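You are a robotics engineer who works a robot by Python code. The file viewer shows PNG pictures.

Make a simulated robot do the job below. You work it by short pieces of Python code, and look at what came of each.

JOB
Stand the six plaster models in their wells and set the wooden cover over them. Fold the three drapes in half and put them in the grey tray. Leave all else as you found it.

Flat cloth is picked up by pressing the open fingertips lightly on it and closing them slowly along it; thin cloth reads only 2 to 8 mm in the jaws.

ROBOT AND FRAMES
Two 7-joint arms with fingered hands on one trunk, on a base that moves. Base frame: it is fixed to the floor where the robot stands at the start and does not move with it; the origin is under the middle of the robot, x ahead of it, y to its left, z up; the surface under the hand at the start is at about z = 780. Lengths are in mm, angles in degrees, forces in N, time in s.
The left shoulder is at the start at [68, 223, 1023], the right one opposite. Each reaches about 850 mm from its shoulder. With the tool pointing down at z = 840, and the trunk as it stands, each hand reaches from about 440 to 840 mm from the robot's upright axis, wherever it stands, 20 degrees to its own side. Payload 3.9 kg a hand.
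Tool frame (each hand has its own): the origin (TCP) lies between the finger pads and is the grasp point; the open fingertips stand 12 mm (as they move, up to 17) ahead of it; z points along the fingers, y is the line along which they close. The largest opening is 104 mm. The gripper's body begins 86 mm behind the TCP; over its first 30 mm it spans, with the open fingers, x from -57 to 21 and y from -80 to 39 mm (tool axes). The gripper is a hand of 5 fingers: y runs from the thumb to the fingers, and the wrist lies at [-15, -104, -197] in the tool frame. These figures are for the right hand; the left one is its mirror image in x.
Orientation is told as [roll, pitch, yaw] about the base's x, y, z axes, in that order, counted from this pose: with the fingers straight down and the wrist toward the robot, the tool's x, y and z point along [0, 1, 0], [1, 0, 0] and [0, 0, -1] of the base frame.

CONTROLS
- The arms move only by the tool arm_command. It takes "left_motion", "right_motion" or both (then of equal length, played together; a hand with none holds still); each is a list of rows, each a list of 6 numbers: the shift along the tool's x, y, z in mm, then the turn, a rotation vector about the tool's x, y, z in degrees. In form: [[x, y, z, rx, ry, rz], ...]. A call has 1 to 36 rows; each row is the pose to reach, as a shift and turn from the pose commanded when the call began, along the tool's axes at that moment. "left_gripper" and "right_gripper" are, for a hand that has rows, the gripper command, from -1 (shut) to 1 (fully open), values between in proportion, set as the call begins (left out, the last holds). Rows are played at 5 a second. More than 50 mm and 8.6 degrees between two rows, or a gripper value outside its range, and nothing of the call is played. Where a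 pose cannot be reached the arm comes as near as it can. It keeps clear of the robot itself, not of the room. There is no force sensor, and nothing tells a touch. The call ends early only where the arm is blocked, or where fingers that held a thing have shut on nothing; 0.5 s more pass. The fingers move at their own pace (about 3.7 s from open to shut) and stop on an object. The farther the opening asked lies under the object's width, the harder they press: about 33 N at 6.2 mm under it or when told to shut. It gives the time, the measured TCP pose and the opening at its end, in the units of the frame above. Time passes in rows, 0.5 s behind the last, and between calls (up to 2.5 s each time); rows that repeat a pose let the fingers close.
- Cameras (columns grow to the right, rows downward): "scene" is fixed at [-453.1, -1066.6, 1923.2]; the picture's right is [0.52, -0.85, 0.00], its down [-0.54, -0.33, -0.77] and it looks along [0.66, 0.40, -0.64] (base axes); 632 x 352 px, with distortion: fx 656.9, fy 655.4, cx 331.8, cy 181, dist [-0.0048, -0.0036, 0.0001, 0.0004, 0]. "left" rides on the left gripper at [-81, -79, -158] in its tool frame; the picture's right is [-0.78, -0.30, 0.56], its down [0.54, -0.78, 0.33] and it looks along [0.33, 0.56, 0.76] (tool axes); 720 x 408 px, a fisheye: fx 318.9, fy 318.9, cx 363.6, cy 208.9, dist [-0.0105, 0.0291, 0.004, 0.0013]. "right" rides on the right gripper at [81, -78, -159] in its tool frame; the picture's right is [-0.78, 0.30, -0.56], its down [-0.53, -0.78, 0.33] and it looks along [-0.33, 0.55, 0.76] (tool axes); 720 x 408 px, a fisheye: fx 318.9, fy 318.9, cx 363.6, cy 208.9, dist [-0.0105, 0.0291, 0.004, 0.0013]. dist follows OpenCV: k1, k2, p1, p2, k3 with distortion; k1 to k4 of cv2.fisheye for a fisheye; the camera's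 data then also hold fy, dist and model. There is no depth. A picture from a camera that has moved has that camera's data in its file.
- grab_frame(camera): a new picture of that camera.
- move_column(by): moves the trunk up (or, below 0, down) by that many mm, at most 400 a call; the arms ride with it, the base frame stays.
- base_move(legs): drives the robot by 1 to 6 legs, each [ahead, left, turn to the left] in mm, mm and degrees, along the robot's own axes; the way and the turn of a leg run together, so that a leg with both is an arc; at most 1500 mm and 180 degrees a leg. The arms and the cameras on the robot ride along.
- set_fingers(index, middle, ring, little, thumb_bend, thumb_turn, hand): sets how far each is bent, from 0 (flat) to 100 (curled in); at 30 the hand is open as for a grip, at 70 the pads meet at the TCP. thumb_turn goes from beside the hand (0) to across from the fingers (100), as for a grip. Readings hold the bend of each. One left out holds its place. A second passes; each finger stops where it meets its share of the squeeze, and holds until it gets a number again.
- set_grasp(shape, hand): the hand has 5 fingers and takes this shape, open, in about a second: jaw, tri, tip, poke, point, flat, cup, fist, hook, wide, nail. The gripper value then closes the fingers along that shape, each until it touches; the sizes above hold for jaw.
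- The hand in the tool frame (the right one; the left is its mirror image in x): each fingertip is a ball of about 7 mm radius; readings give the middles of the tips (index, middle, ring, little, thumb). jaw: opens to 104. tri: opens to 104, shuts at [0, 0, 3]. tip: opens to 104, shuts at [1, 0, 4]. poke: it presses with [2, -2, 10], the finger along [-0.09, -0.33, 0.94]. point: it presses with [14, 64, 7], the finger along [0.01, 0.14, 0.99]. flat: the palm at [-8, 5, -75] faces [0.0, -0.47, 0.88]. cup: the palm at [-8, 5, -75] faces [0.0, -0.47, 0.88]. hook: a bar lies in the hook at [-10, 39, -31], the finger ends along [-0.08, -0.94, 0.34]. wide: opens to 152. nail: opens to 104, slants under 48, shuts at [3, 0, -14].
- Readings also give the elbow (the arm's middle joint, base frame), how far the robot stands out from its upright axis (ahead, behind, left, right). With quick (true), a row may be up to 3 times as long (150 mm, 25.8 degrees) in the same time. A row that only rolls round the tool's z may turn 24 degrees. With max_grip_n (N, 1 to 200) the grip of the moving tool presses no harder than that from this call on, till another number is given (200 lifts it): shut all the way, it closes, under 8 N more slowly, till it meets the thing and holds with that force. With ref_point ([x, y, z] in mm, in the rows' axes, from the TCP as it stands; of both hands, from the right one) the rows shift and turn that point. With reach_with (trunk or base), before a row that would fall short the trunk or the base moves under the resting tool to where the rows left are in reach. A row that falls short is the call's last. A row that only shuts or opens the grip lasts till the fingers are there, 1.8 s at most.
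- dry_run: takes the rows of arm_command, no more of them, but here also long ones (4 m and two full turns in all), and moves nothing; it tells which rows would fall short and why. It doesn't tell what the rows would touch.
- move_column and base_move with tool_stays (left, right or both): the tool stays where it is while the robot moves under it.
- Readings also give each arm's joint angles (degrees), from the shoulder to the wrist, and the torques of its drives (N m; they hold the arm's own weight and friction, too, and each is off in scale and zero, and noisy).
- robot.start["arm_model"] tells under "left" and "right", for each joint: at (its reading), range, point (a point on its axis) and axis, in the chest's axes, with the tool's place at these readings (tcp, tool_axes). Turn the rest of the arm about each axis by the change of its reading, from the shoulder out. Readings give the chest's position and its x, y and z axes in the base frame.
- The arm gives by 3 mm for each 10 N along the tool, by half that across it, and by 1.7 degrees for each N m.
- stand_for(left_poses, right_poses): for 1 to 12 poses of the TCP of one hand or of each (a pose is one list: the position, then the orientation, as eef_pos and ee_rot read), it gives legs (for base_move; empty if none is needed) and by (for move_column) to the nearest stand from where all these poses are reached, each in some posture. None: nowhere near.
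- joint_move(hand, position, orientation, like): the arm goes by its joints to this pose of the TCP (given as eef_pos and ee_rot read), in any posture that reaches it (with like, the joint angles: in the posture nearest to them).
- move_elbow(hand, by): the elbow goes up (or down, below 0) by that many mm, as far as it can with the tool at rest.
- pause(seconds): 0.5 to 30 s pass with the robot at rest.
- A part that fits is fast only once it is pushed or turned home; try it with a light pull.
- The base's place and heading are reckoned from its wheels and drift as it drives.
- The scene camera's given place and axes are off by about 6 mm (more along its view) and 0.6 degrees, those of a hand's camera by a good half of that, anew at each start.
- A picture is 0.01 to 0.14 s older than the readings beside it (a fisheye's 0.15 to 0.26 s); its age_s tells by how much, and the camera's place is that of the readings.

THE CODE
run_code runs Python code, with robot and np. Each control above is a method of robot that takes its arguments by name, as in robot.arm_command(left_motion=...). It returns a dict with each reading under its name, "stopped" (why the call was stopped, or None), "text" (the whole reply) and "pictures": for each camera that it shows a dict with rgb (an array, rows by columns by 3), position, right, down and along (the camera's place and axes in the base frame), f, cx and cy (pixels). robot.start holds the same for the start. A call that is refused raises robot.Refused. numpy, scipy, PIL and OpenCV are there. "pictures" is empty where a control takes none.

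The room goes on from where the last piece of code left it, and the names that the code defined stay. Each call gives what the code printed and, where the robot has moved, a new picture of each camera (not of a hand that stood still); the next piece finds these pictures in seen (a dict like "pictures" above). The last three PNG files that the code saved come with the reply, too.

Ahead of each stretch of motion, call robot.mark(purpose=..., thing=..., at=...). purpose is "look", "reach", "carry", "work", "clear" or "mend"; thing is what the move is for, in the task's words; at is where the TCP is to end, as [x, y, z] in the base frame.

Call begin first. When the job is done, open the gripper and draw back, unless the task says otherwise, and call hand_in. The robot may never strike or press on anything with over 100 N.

Request:
begin()

```text
The code runs in /workdir/runs/start0.
time_s: 0.0
left_eef_pos: [501.7, -52.2, 991.5]
left_ee_rot: [0.0, 0.1, 0.1]
left_width: 103.7
left_shape: jaw
left_bend: [30.0, 30.0, 30.0, 30.0, 30.0, 97.0]
left_fingertips: [[-5.6, 58.4, 3.2], [10.3, 58.9, 4.2], [28.3, 60.5, 0.0], [43.1, 56.8, -19.3], [-0.1, -58.8, 2.9]]
left_joint angles: [122.0, 10.4, -82.3, 96.7, 74.1, -96.2, 84.4]
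left_joint torques: [13.71, 1.62, 6.48, -1.71, -0.68, 0.11, 0.09]
left_elbow: [373.0, 263.0, 1138.0]
right_eef_pos: [419.6, -435.5, 1026.3]
right_ee_rot: [0.0, 0.0, 0.1]
right_width: 103.7
right_shape: jaw
right_bend: [30.0, 30.0, 30.0, 30.0, 30.0, 97.0]
right_fingertips: [[5.8, 58.5, 3.1], [-11.3, 59.0, 4.0], [-27.9, 59.2, -0.2], [-42.8, 56.9, -18.6], [0.9, -59.2, 1.7]]
right_joint angles: [37.7, 108.8, -0.4, 111.2, 103.5, -72.6, 20.8]
right_joint torques: [5.24, 12.65, 6.16, -3.11, -0.29, 0.77, 0.04]
right_elbow: [40.0, -533.0, 1127.0]
trunk travel left (down, up): [-151.0, 240.0]
robot x, y, heading: [-1.9, 2.4, -0.2]
stands out: [580.0, 430.0, 320.0, 610.0]
chest position: [30.6, -2.2, 1030.8]
chest axes: [[0.9787, 0.0005, -0.2054], [0.0, 1.0, 0.0021], [0.2054, -0.0021, 0.9787]]
at 0 s; pictures: scene, right, left
```

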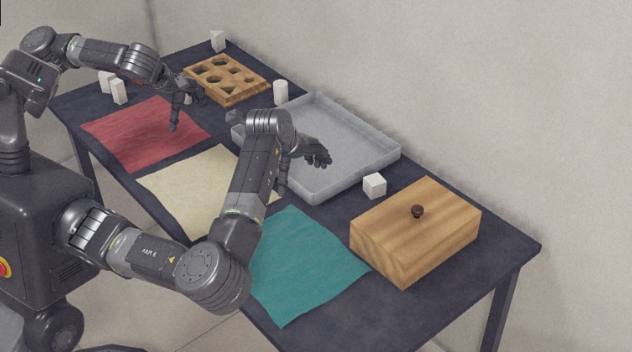

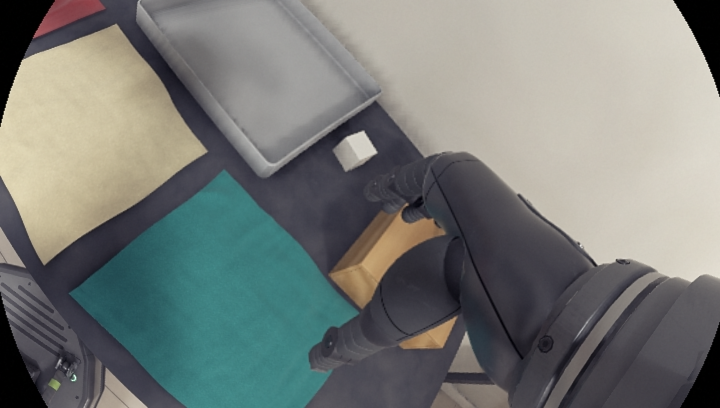

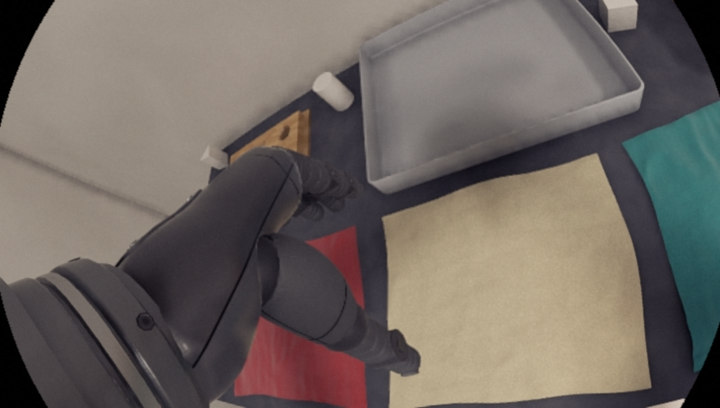

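```python
import numpy as np, cv2
from PIL import Image
s=robot.start
print(s.keys())
for k,v in s['pictures'].items():
    print(k,{a:b for a,b in v.items() if a!='rgb'})
print(s['arm_model'])
import os; print(os.listdir('.'))
P0=s['pictures']
im=Image.fromarray(P0['scene']['rgb']); im.resize((632*3,352*3),Image.LANCZOS).save('a.png')
im.crop((60,10,330,150)).resize((270*6,140*6),Image.LANCZOS).save('b.png')
```

```text
dict_keys(['stopped', 'text', 'time_s', 'left_eef_pos', 'left_ee_rot', 'left_width', 'left_shape', 'left_bend', 'left_fingertips', 'left_joint angles', 'left_joint torques', 'left_elbow', 'right_eef_pos', 'right_ee_rot', 'right_width', 'right_shape', 'right_bend', 'right_fingertips', 'right_joint angles', 'right_joint torques', 'right_elbow', 'trunk travel left (down, up)', 'robot x, y, heading', 'stands out', 'chest position', 'chest axes', 'pictures', 'arm_model'])
scene {'position': array([ -453.1, -1066.6,  1923.2]), 'right': array([ 0.5235, -0.852 ,  0.    ]), 'down': array([-0.5425, -0.3334, -0.7711]), 'along': array([ 0.657 ,  0.4037, -0.6368]), 'f': 656.9, 'cx': 331.8, 'cy': 181.0, 'fy': 655.4, 'dist': array([-0.0048, -0.0036,  0.0001,  0.0004,  0.    ]), 'model': 'radial', 'age_s': 0.032}
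right {'position': array([ 341. , -354. , 1184.3]), 'right': array([ 0.2979, -0.776 ,  0.5559]), 'down': array([-0.7771, -0.5354, -0.3309]), 'along': array([ 0.5544, -0.3334, -0.7625]), 'f': 318.9, 'cx': 363.6, 'cy': 208.9, 'fy': 318.9, 'dist': array([-0.0105,  0.0291,  0.004 ,  0.0013]), 'model': 'fisheye', 'age_s': 0.225}
left {'position': array([ 423.7, -133.1, 1150.8]), 'right': array([-0.2966, -0.7759, -0.5568]), 'down': array([-0.7784,  0.5341, -0.3298]), 'along': array([ 0.5533,  0.3356, -0.7623]), 'f': 318.9, 'cx': 363.6, 'cy': 208.9, 'fy': 318.9, 'dist': array([-0.0105,  0.0291,  0.004 ,  0.0013]), 'model': 'fisheye', 'age_s': 0.234}
{'left': {'at': [122.02, 10.43, -82.29, 96.69, 74.07, -96.25, 84.38], 'range': [[-66.0, 170.0], [-23.0, 147.0], [-147.0, 147.0], [2.0, 144.0], [-164.0, 164.0], [-115.0, 115.0], [-172.0, 172.0]], 'point': [[38.5, 155.7, 0.1], [38.6, 225.2, -0.1], [120.4, 243.1, 51.3], [313.1, 265.3, 175.2], [328.2, 171.0, 200.5], [324.6, -32.4, 231.1], [366.0, -32.5, 194.9]], 'axis': [[-0.0004, -1.0, 0.0021], [-0.5314, 0.002, 0.8471], [-0.8332, -0.1817, -0.5222], [0.5471, -0.1339, -0.8263], [0.0174, 0.9887, -0.1487], [-0.6546, -0.1012, -0.7492], [-0.7532, 0.0021, 0.6578]], 'slides': [False, False, False, False, False, False, False], 'tcp': [467.4, -47.9, 59.6], 'tool_axes': [[-0.0006, 1.0, -0.0038], [0.9786, 0.0013, 0.2056], [0.2056, -0.0036, -0.9786]]}, 'right': {'at': [37.73, 108.84, -0.37, 111.19, 103.51, -72.61, 20.79], 'range': [[-66.0, 170.0], [-23.0, 147.0], [-147.0, 147.0], [2.0, 144.0], [-164.0, 164.0], [-115.0, 115.0], [-172.0, 172.0]], 'point': [[38.4, -151.3, 0.7], [38.4, -220.9, 0.9], [18.9, -313.8, 26.1], [-10.8, -530.7, 97.3], [69.8, -515.4, 152.3], [236.8, -445.3, 249.9], [278.2, -445.5, 213.7]], 'axis': [[-0.0004, -1.0, 0.0021], [-0.79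, -0.0009, -0.6131], [-0.1984, -0.9458, 0.2571], [-0.575, 0.3248, 0.7509], [0.8118, 0.3408, 0.4742], [0.2334, -0.9337, 0.2714], [0.7534, -0.0028, -0.6576]], 'slides': [False, False, False, False, False, False, False], 'tcp': [379.6, -431.1, 78.3], 'tool_axes': [[0.0, 1.0, -0.0044], [0.9786, 0.0009, 0.206], [0.206, -0.0043, -0.9786]]}}
['now.json', '.link', '.new', '.mark', '.shown', 'printed.txt', 'pics']
at 0 s; pictures: a.png, b.png
```

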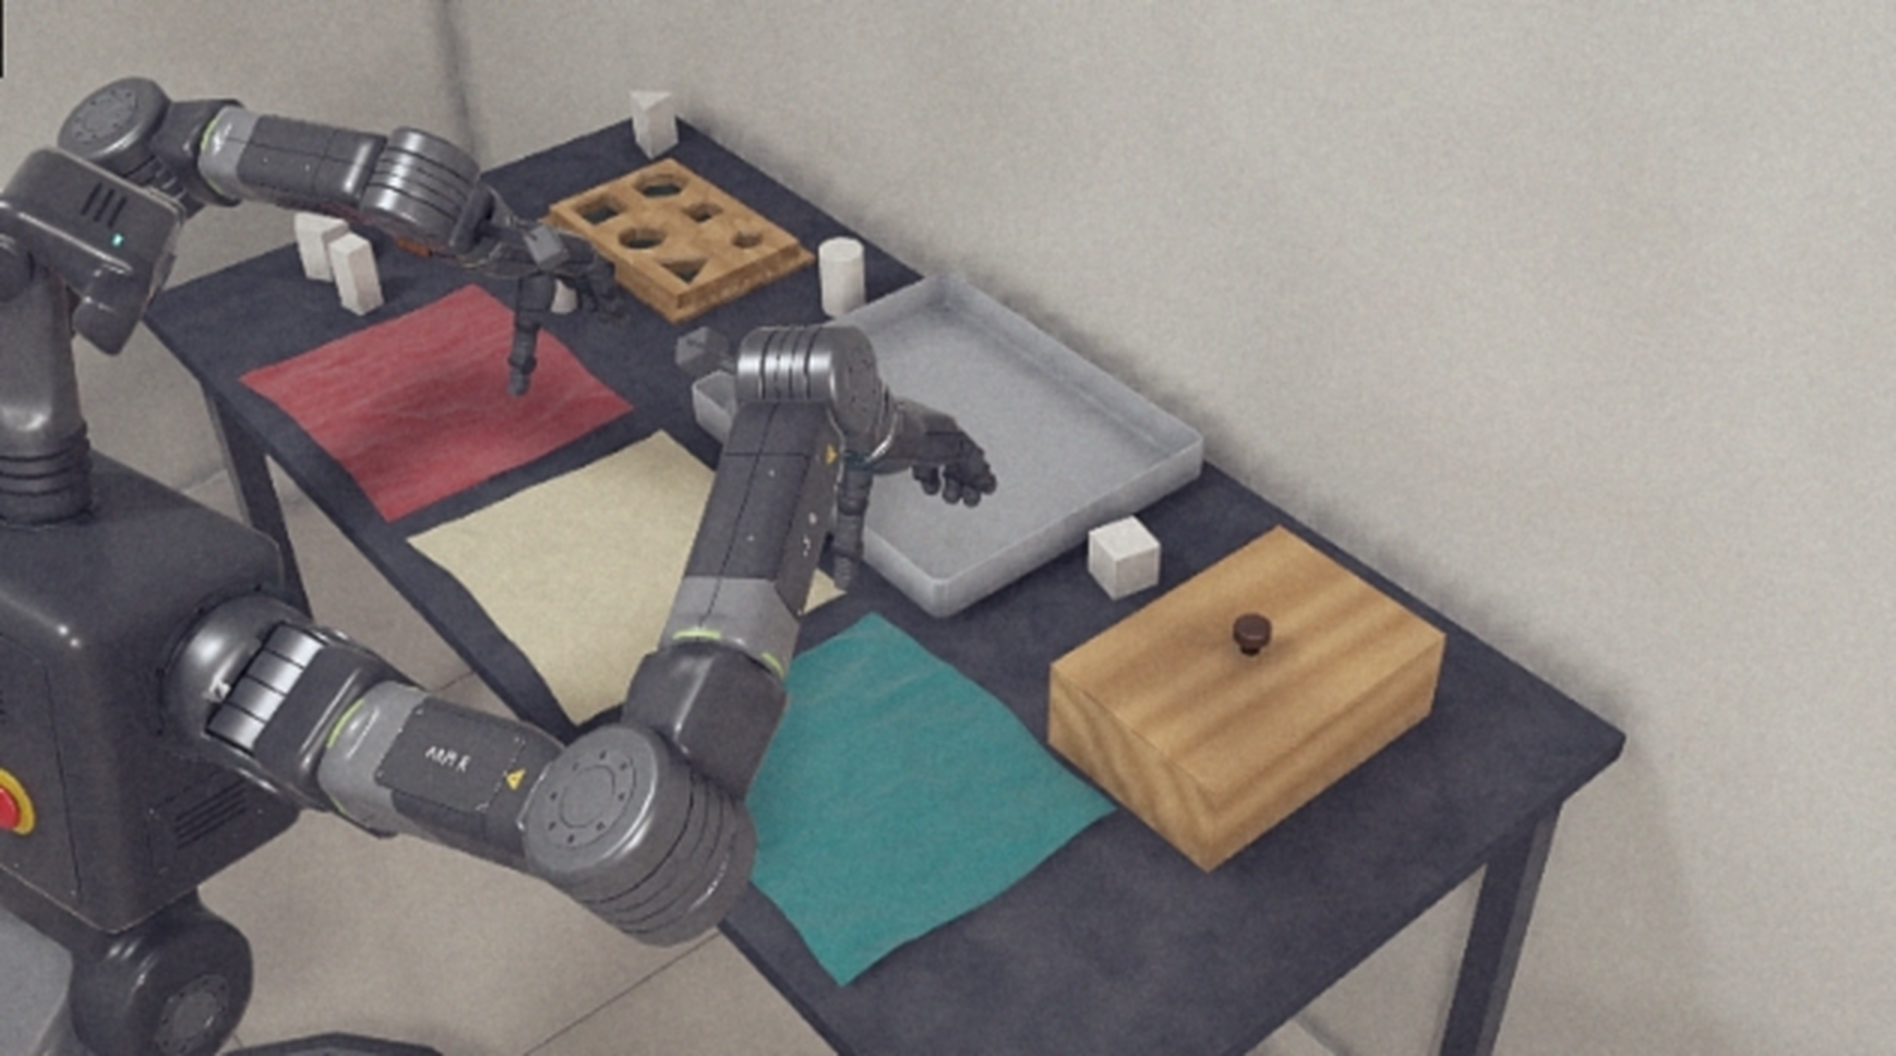

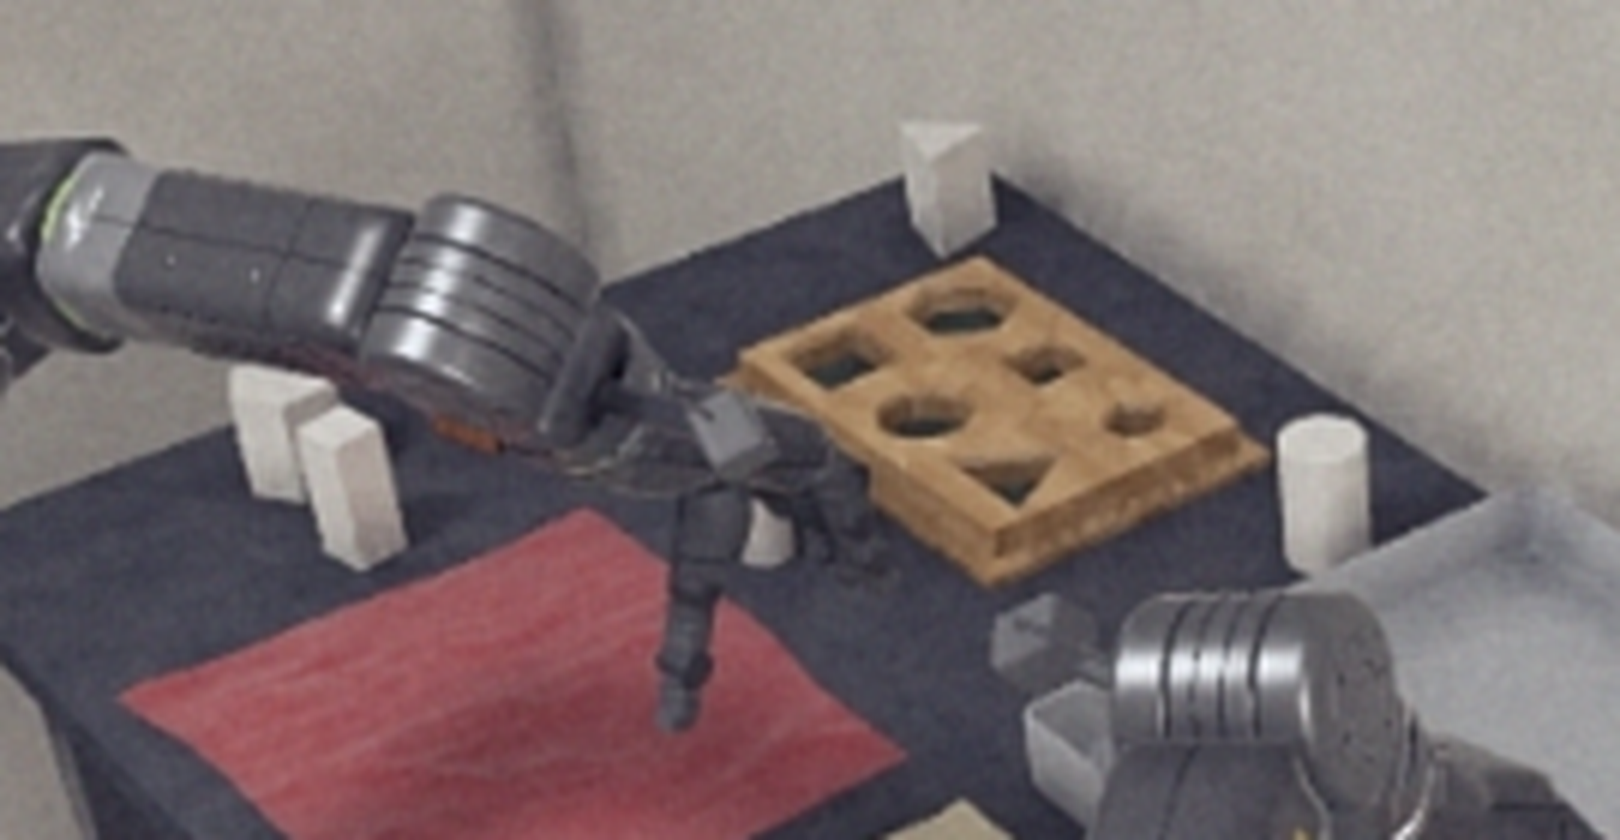

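```python
from scipy.spatial.transform import Rotation as Rot, Slerp
from scipy.optimize import least_squares
from PIL import ImageDraw
def camR(c):
    return np.array([c['right'],c['down'],c['along']],float)
def proj(c,P):
    P=np.atleast_2d(np.array(P,float)); q=(P-np.array(c['position']))@camR(c).T
    d=np.array(c['dist'])
    if c['model']=='fisheye':
        r=np.hypot(q[:,0],q[:,1])+1e-12; th=np.arctan2(r,q[:,2])
        td=th*(1+d[0]*th**2+d[1]*th**4+d[2]*th**6+d[3]*th**8)
        x=q[:,0]/r*td; y=q[:,1]/r*td
    else:
        a=q[:,0]/q[:,2]; b=q[:,1]/q[:,2]; r2=a*a+b*b
        k=1+d[0]*r2+d[1]*r2**2+d[4]*r2**3
        x=a*k+2*d[2]*a*b+d[3]*(r2+2*a*a); y=b*k+d[2]*(r2+2*b*b)+2*d[3]*a*b
    return np.stack([c['f']*x+c['cx'],c['fy']*y+c['cy']],1)
def ray(c,uv):
    uv=np.atleast_2d(np.array(uv,float)); x=(uv[:,0]-c['cx'])/c['f']; y=(uv[:,1]-c['cy'])/c['fy']; d=np.array(c['dist'])
    if c['model']=='fisheye':
        td=np.hypot(x,y)+1e-12; th=td.copy()
        for _ in range(20):
            f=th*(1+d[0]*th**2+d[1]*th**4+d[2]*th**6+d[3]*th**8)-td
            g=1+3*d[0]*th**2+5*d[1]*th**4+7*d[2]*th**6+9*d[3]*th**8
            th-=f/g
        q=np.stack([x/td*np.sin(th),y/td*np.sin(th),np.cos(th)],1)
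    else:
        a,b=x.copy(),y.copy()
        for _ in range(10):
            r2=a*a+b*b;k=1+d[0]*r2+d[1]*r2**2+d[4]*r2**3
            a=(x-2*d[2]*a*b-d[3]*(r2+2*a*a))/k; b=(y-d[2]*(r2+2*b*b)-2*d[3]*a*b)/k
        q=np.stack([a,b,np.ones_like(a)],1); q/=np.linalg.norm(q,axis=1)[:,None]
    return q@camR(c)
def hit(c,uv,z=780):
    r=ray(c,uv); p=np.array(c['position']); t=(z-p[2])/r[:,2]
    return p+r*t[:,None]
def tri(obs):
    A=np.zeros((3,3));b=np.zeros(3)
    for c,uv in obs:
        r=ray(c,uv)[0]; M=np.eye(3)-np.outer(r,r); A+=M;b+=M@np.array(c['position'])
    P=np.linalg.solve(A,b)
    return P,[np.round(proj(c,P)[0]-uv,1) for c,uv in obs]
def top(c,xr,yr,z=780,s=1.0,grid=50,name=None,marks=None):
    # picture up = +x, picture left = +y
    xs=np.arange(xr[1],xr[0],-1/s); ys=np.arange(yr[1],yr[0],-1/s)
    Y,X=np.meshgrid(ys,xs); P=np.stack([X.ravel(),Y.ravel(),np.full(X.size,z)],1)
    uv=proj(c,P).astype(np.float32)
    o=cv2.remap(np.ascontiguousarray(c['rgb']),uv[:,0].reshape(X.shape),uv[:,1].reshape(X.shape),cv2.INTER_CUBIC)
    im=Image.fromarray(o); d=ImageDraw.Draw(im,'RGBA')
    if grid:
        for x in np.arange(np.ceil(xr[0]/grid)*grid,xr[1],grid):
            v=(xr[1]-x)*s; d.line([(0,v),(im.width,v)],fill=(255,255,0,60)); d.text((2,v),str(int(x)),fill=(255,255,0,255))
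        for y in np.arange(np.ceil(yr[0]/grid)*grid,yr[1],grid):
            u=(yr[1]-y)*s; d.line([(u,0),(u,im.height)],fill=(255,255,0,60)); d.text((u+2,2),str(int(y)),fill=(255,255,0,255))
    if marks:
        for m in marks:
            m=np.atleast_2d(m); pts=[((yr[1]-p[1])*s,(xr[1]-p[0])*s) for p in m]
            if len(pts)>1: d.line(pts+pts[:1],fill=(255,0,255,255))
            else: d.ellipse([pts[0][0]-3,pts[0][1]-3,pts[0][0]+3,pts[0][1]+3],outline=(255,0,255,255))
    if name: im.save(name)
    return im
def crop(c,box,k=6,name=None,lines=None,grid=10,gain=1.0):
    a=np.clip(c['rgb'].astype(float)*gain,0,255).astype(np.uint8)
    im=Image.fromarray(a).crop(box); im=im.resize((im.width*k,im.height*k),Image.BICUBIC); d=ImageDraw.Draw(im,'RGBA')
    f=lambda p:((p[0]-box[0]+.5)*k,(p[1]-box[1]+.5)*k)
    if grid:
        for u in range(-(-box[0]//grid)*grid,box[2],grid):
            x=f((u,0))[0]; d.line([(x,0),(x,im.height)],fill=(255,255,0,45)); d.text((x+1,1),str(u),fill=(255,255,0,255))
        for v in range(-(-box[1]//grid)*grid,box[3],grid):
            y=f((0,v))[1]; d.line([(0,y),(im.width,y)],fill=(255,255,0,45)); d.text((1,y),str(v),fill=(255,255,0,255))
    if lines:
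        for L in lines:
            uv=proj(c,L); pts=[f(p) for p in uv]
            if len(pts)>1: d.line(pts,fill=(255,0,255,255))
            else: d.ellipse([pts[0][0]-3,pts[0][1]-3,pts[0][0]+3,pts[0][1]+3],outline=(255,0,255,255))
    if name: im.save(name)
    return im
np.set_printoptions(precision=1,suppress=True,linewidth=160)
top(P0['scene'],(200,1000),(-850,850),s=1,name='a.png')
top(P0['left'],(200,1000),(-850,850),s=1,name='b.png')
top(P0['right'],(200,1000),(-850,850),s=1,name='c.png')
```

```text
at 0 s; pictures: a.png, b.png, c.png
```

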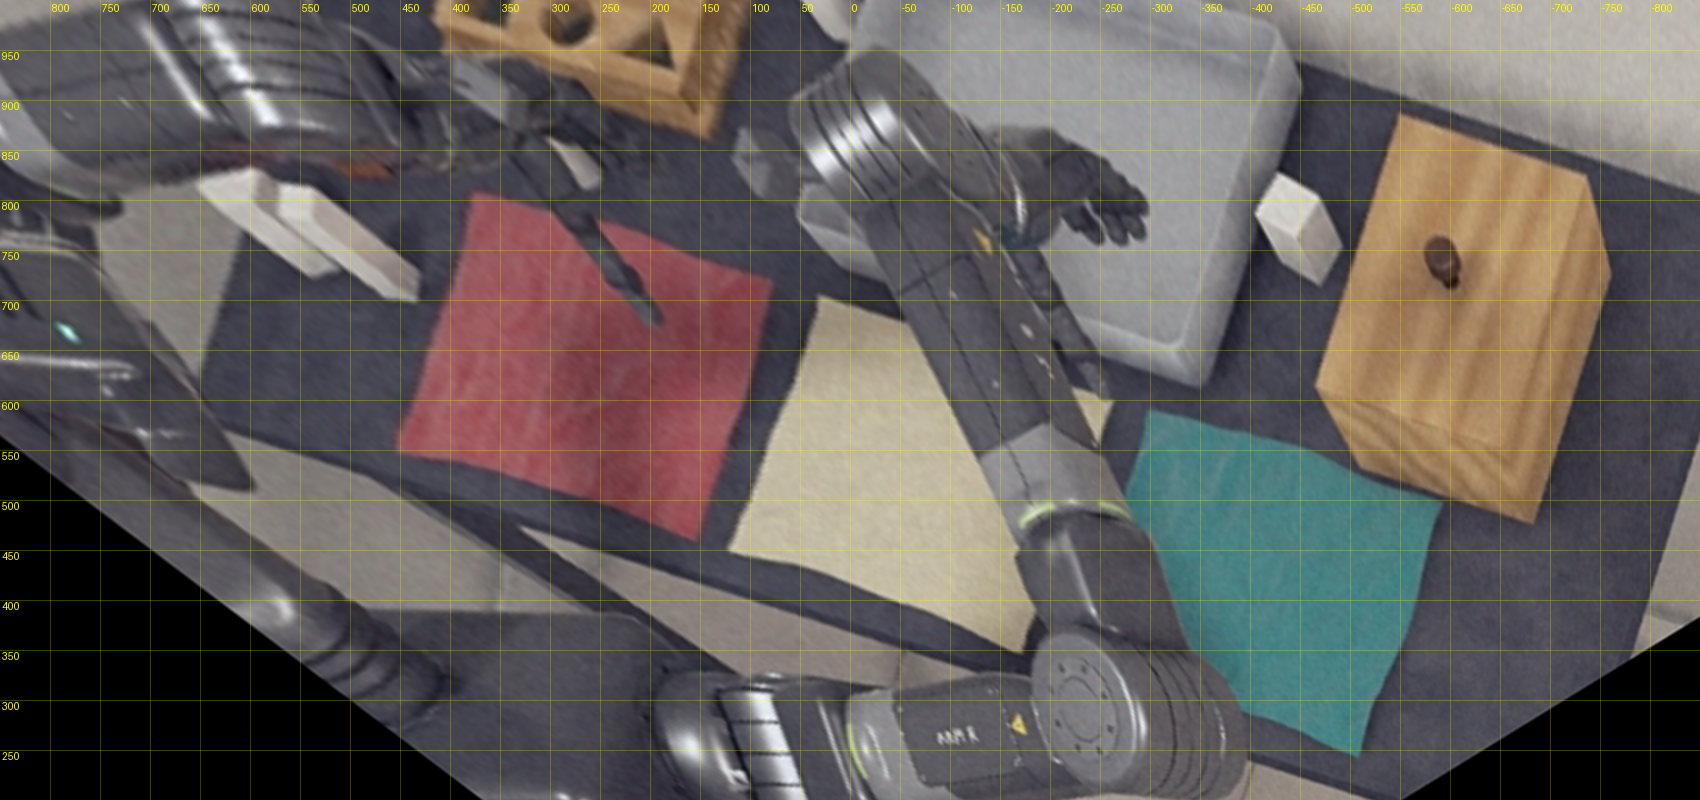

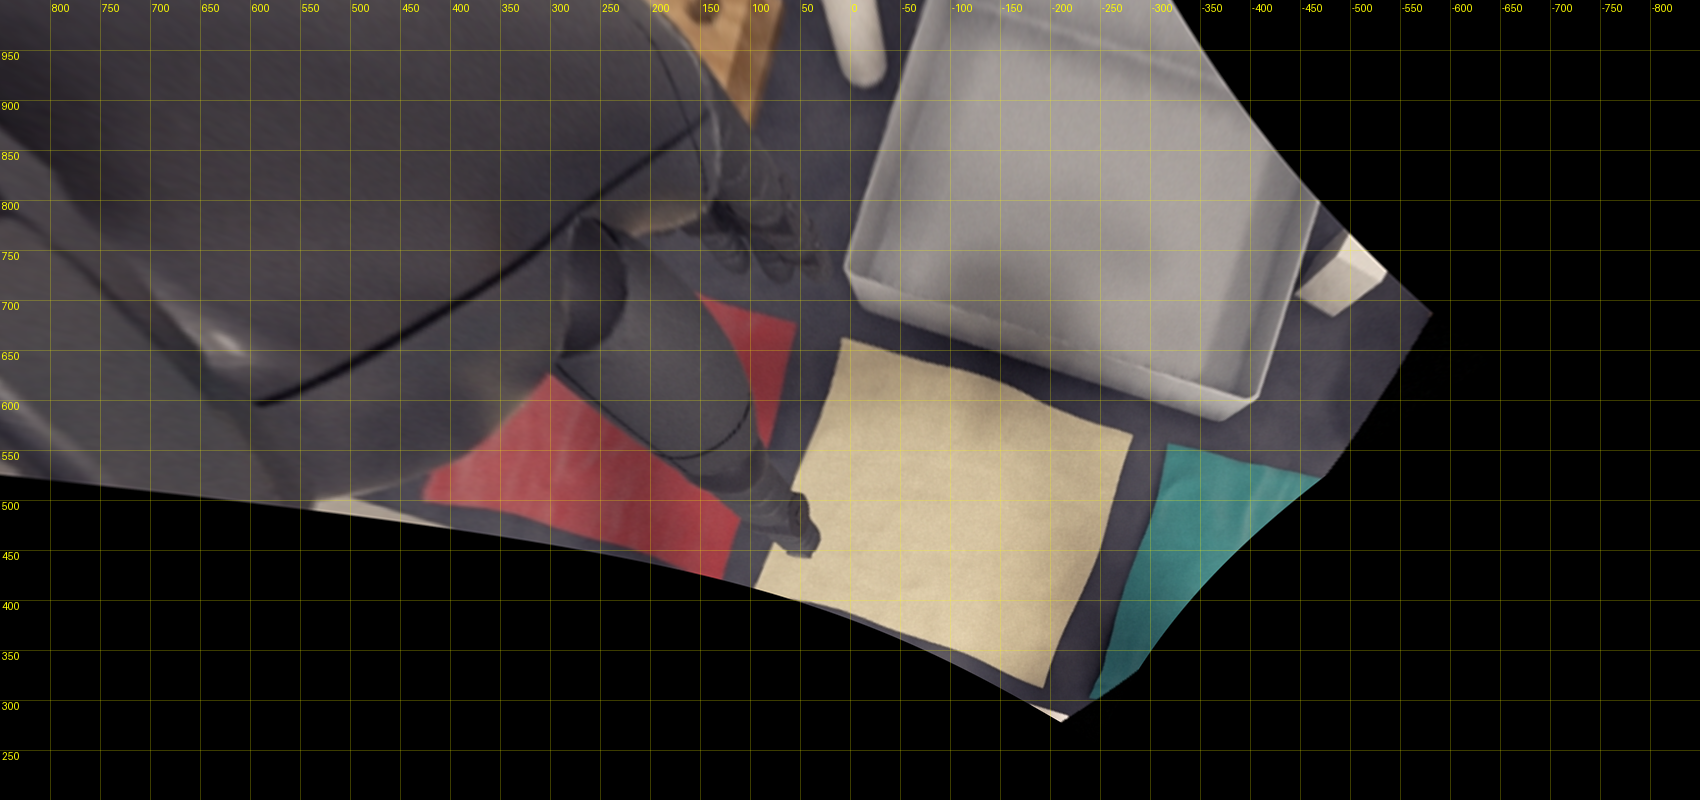

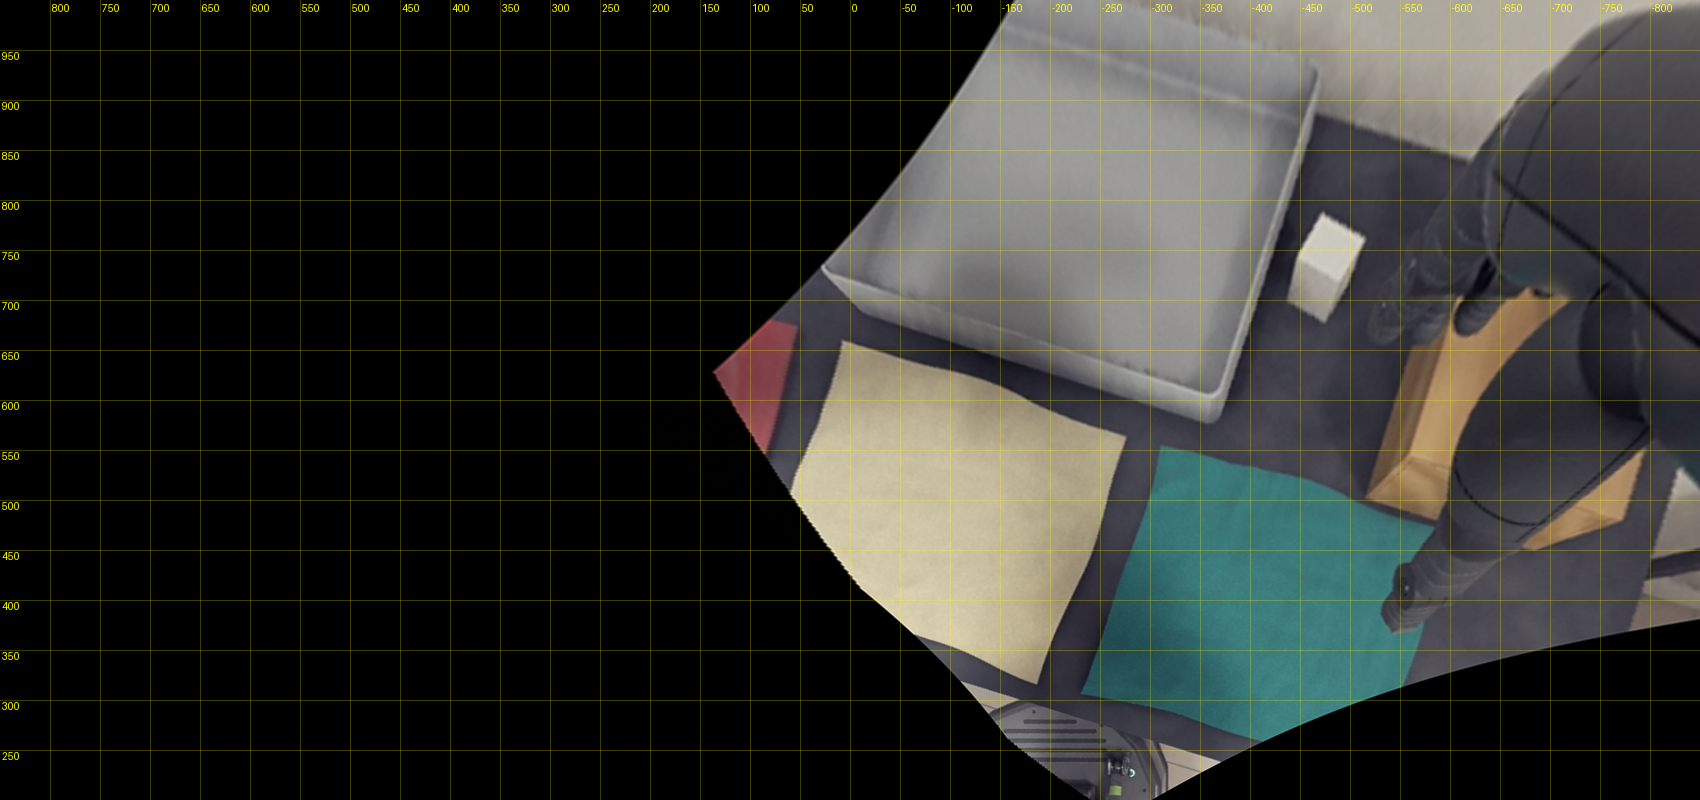

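```python
def grab(cam,n=6):
    L=[]
    for i in range(n):
        r=robot.grab_frame(camera=cam); c=r['pictures'][cam]; L.append(c['rgb'].astype(float))
    c=dict(c); c['rgb']=np.clip(np.mean(L,0)+.5,0,255).astype(np.uint8); c['r']={k:v for k,v in r.items() if k!='pictures'}
    return c
S0=grab('scene',8); L0=grab('left',4); R0=grab('right',4)
print(S0['r'].keys(), S0['r'].get('time_s'), L0['position'], R0['position'])
crop(S0,(60,10,330,200),6,'a.png')
crop(S0,(230,80,560,340),5,'b.png')
```

```text
dict_keys(['stopped', 'text', 'taken']) None [ 423.7 -133.1 1150.8] [ 341.  -354.  1184.3]
at 0 s; pictures: a.png, b.png
```

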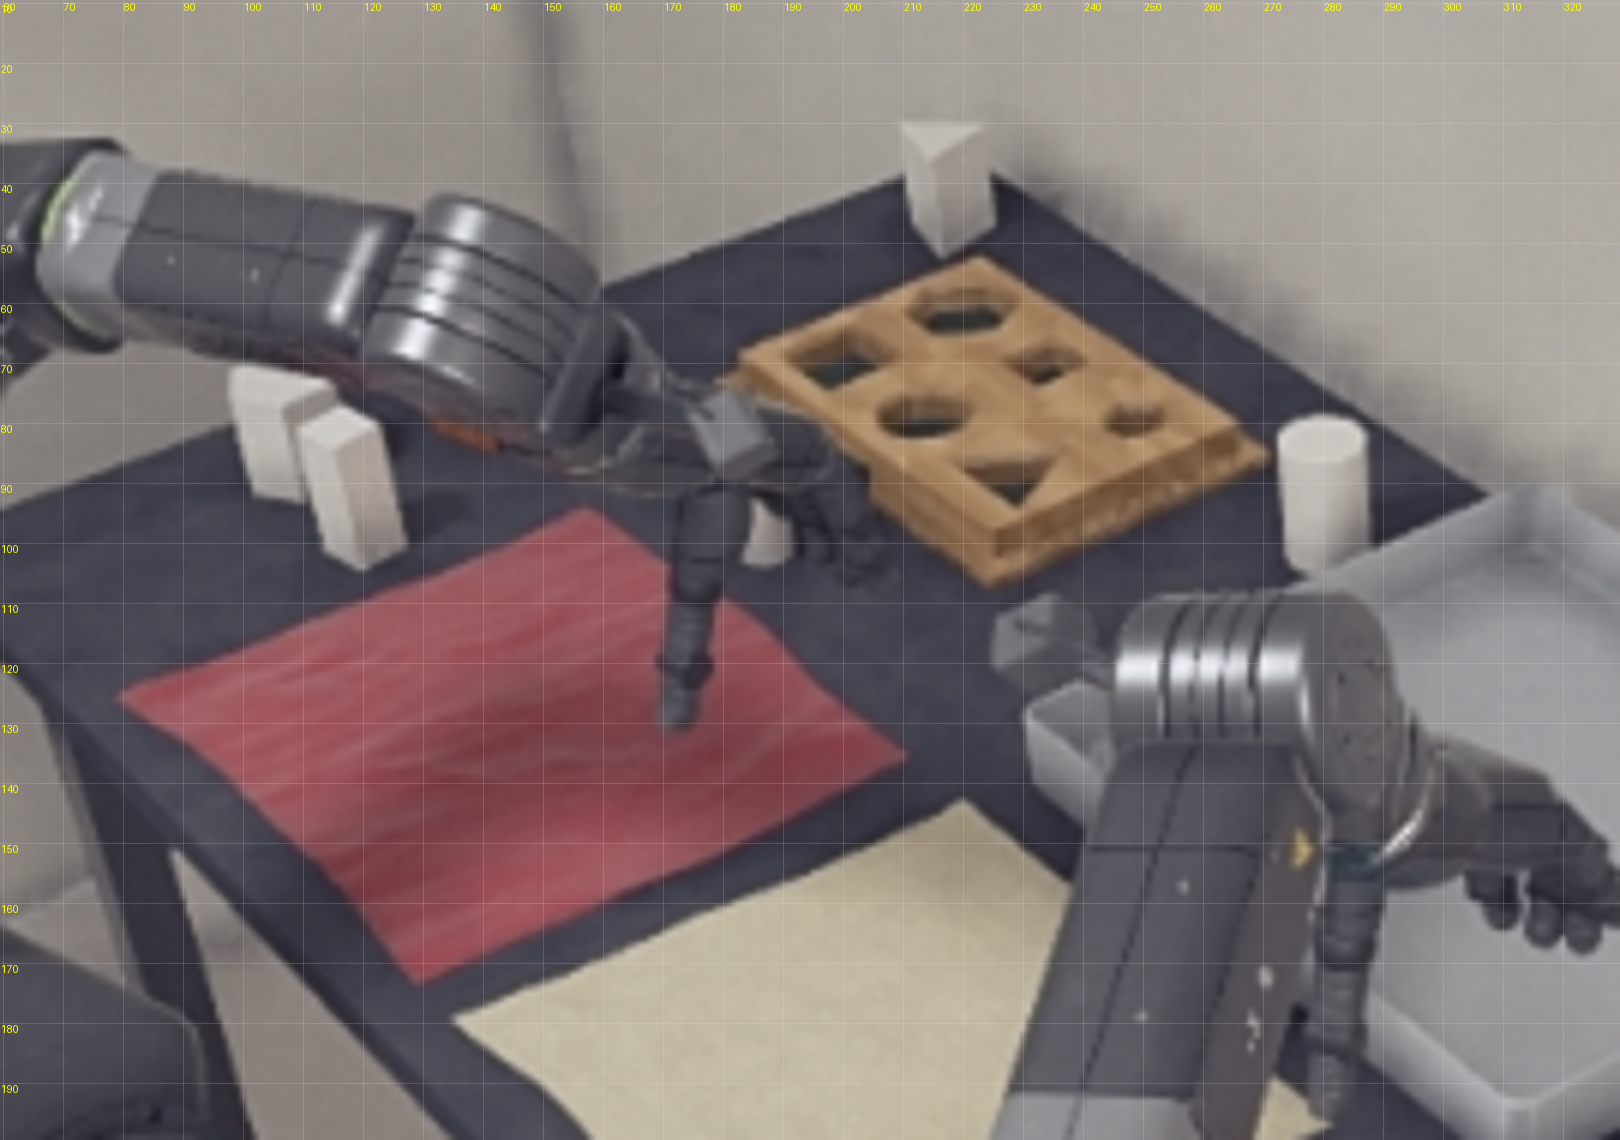

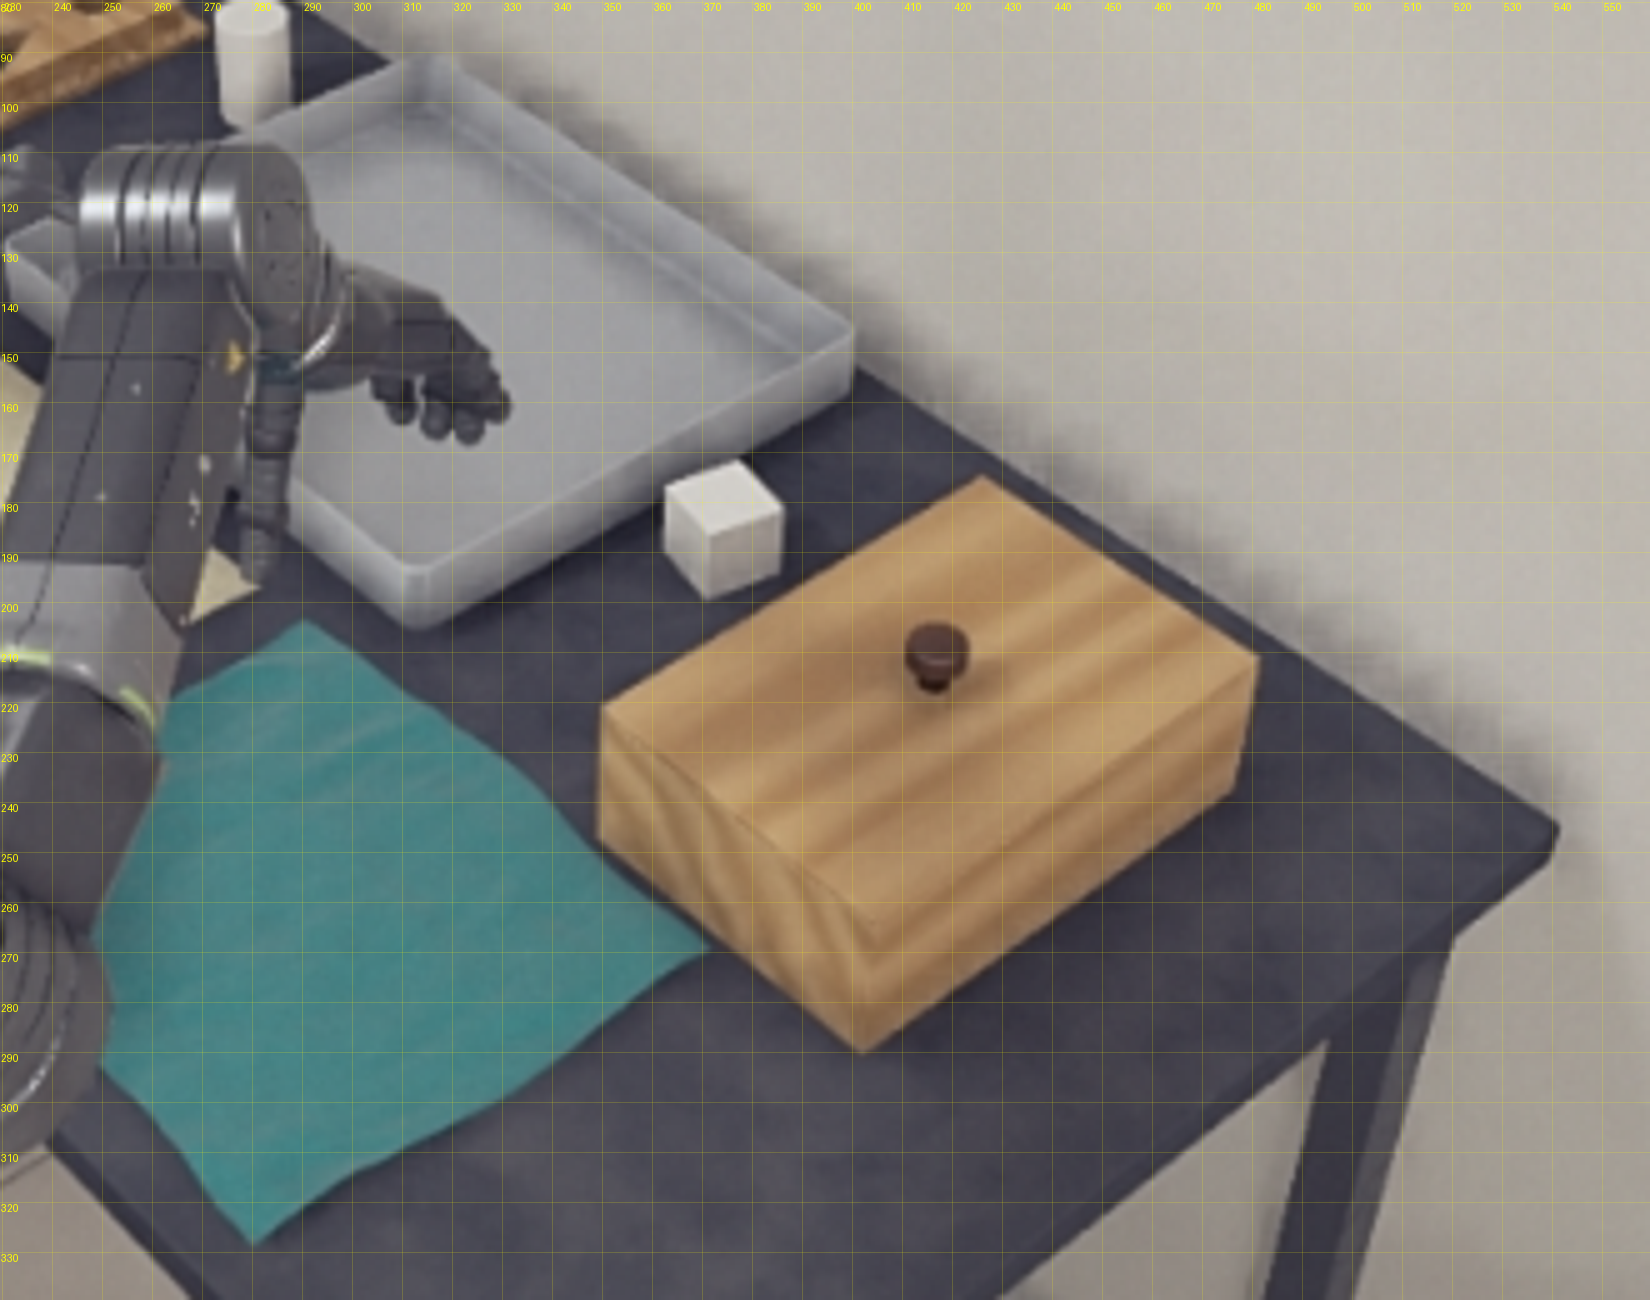

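```python
crop(L0,(330,0,720,408),4,'a.png',grid=20)
crop(R0,(0,0,460,380),4,'b.png',grid=20)
crop(L0,(180,40,400,260),6,'c.png',grid=10,gain=1.3)
```

```text
at 0 s; pictures: a.png, b.png, c.png
```

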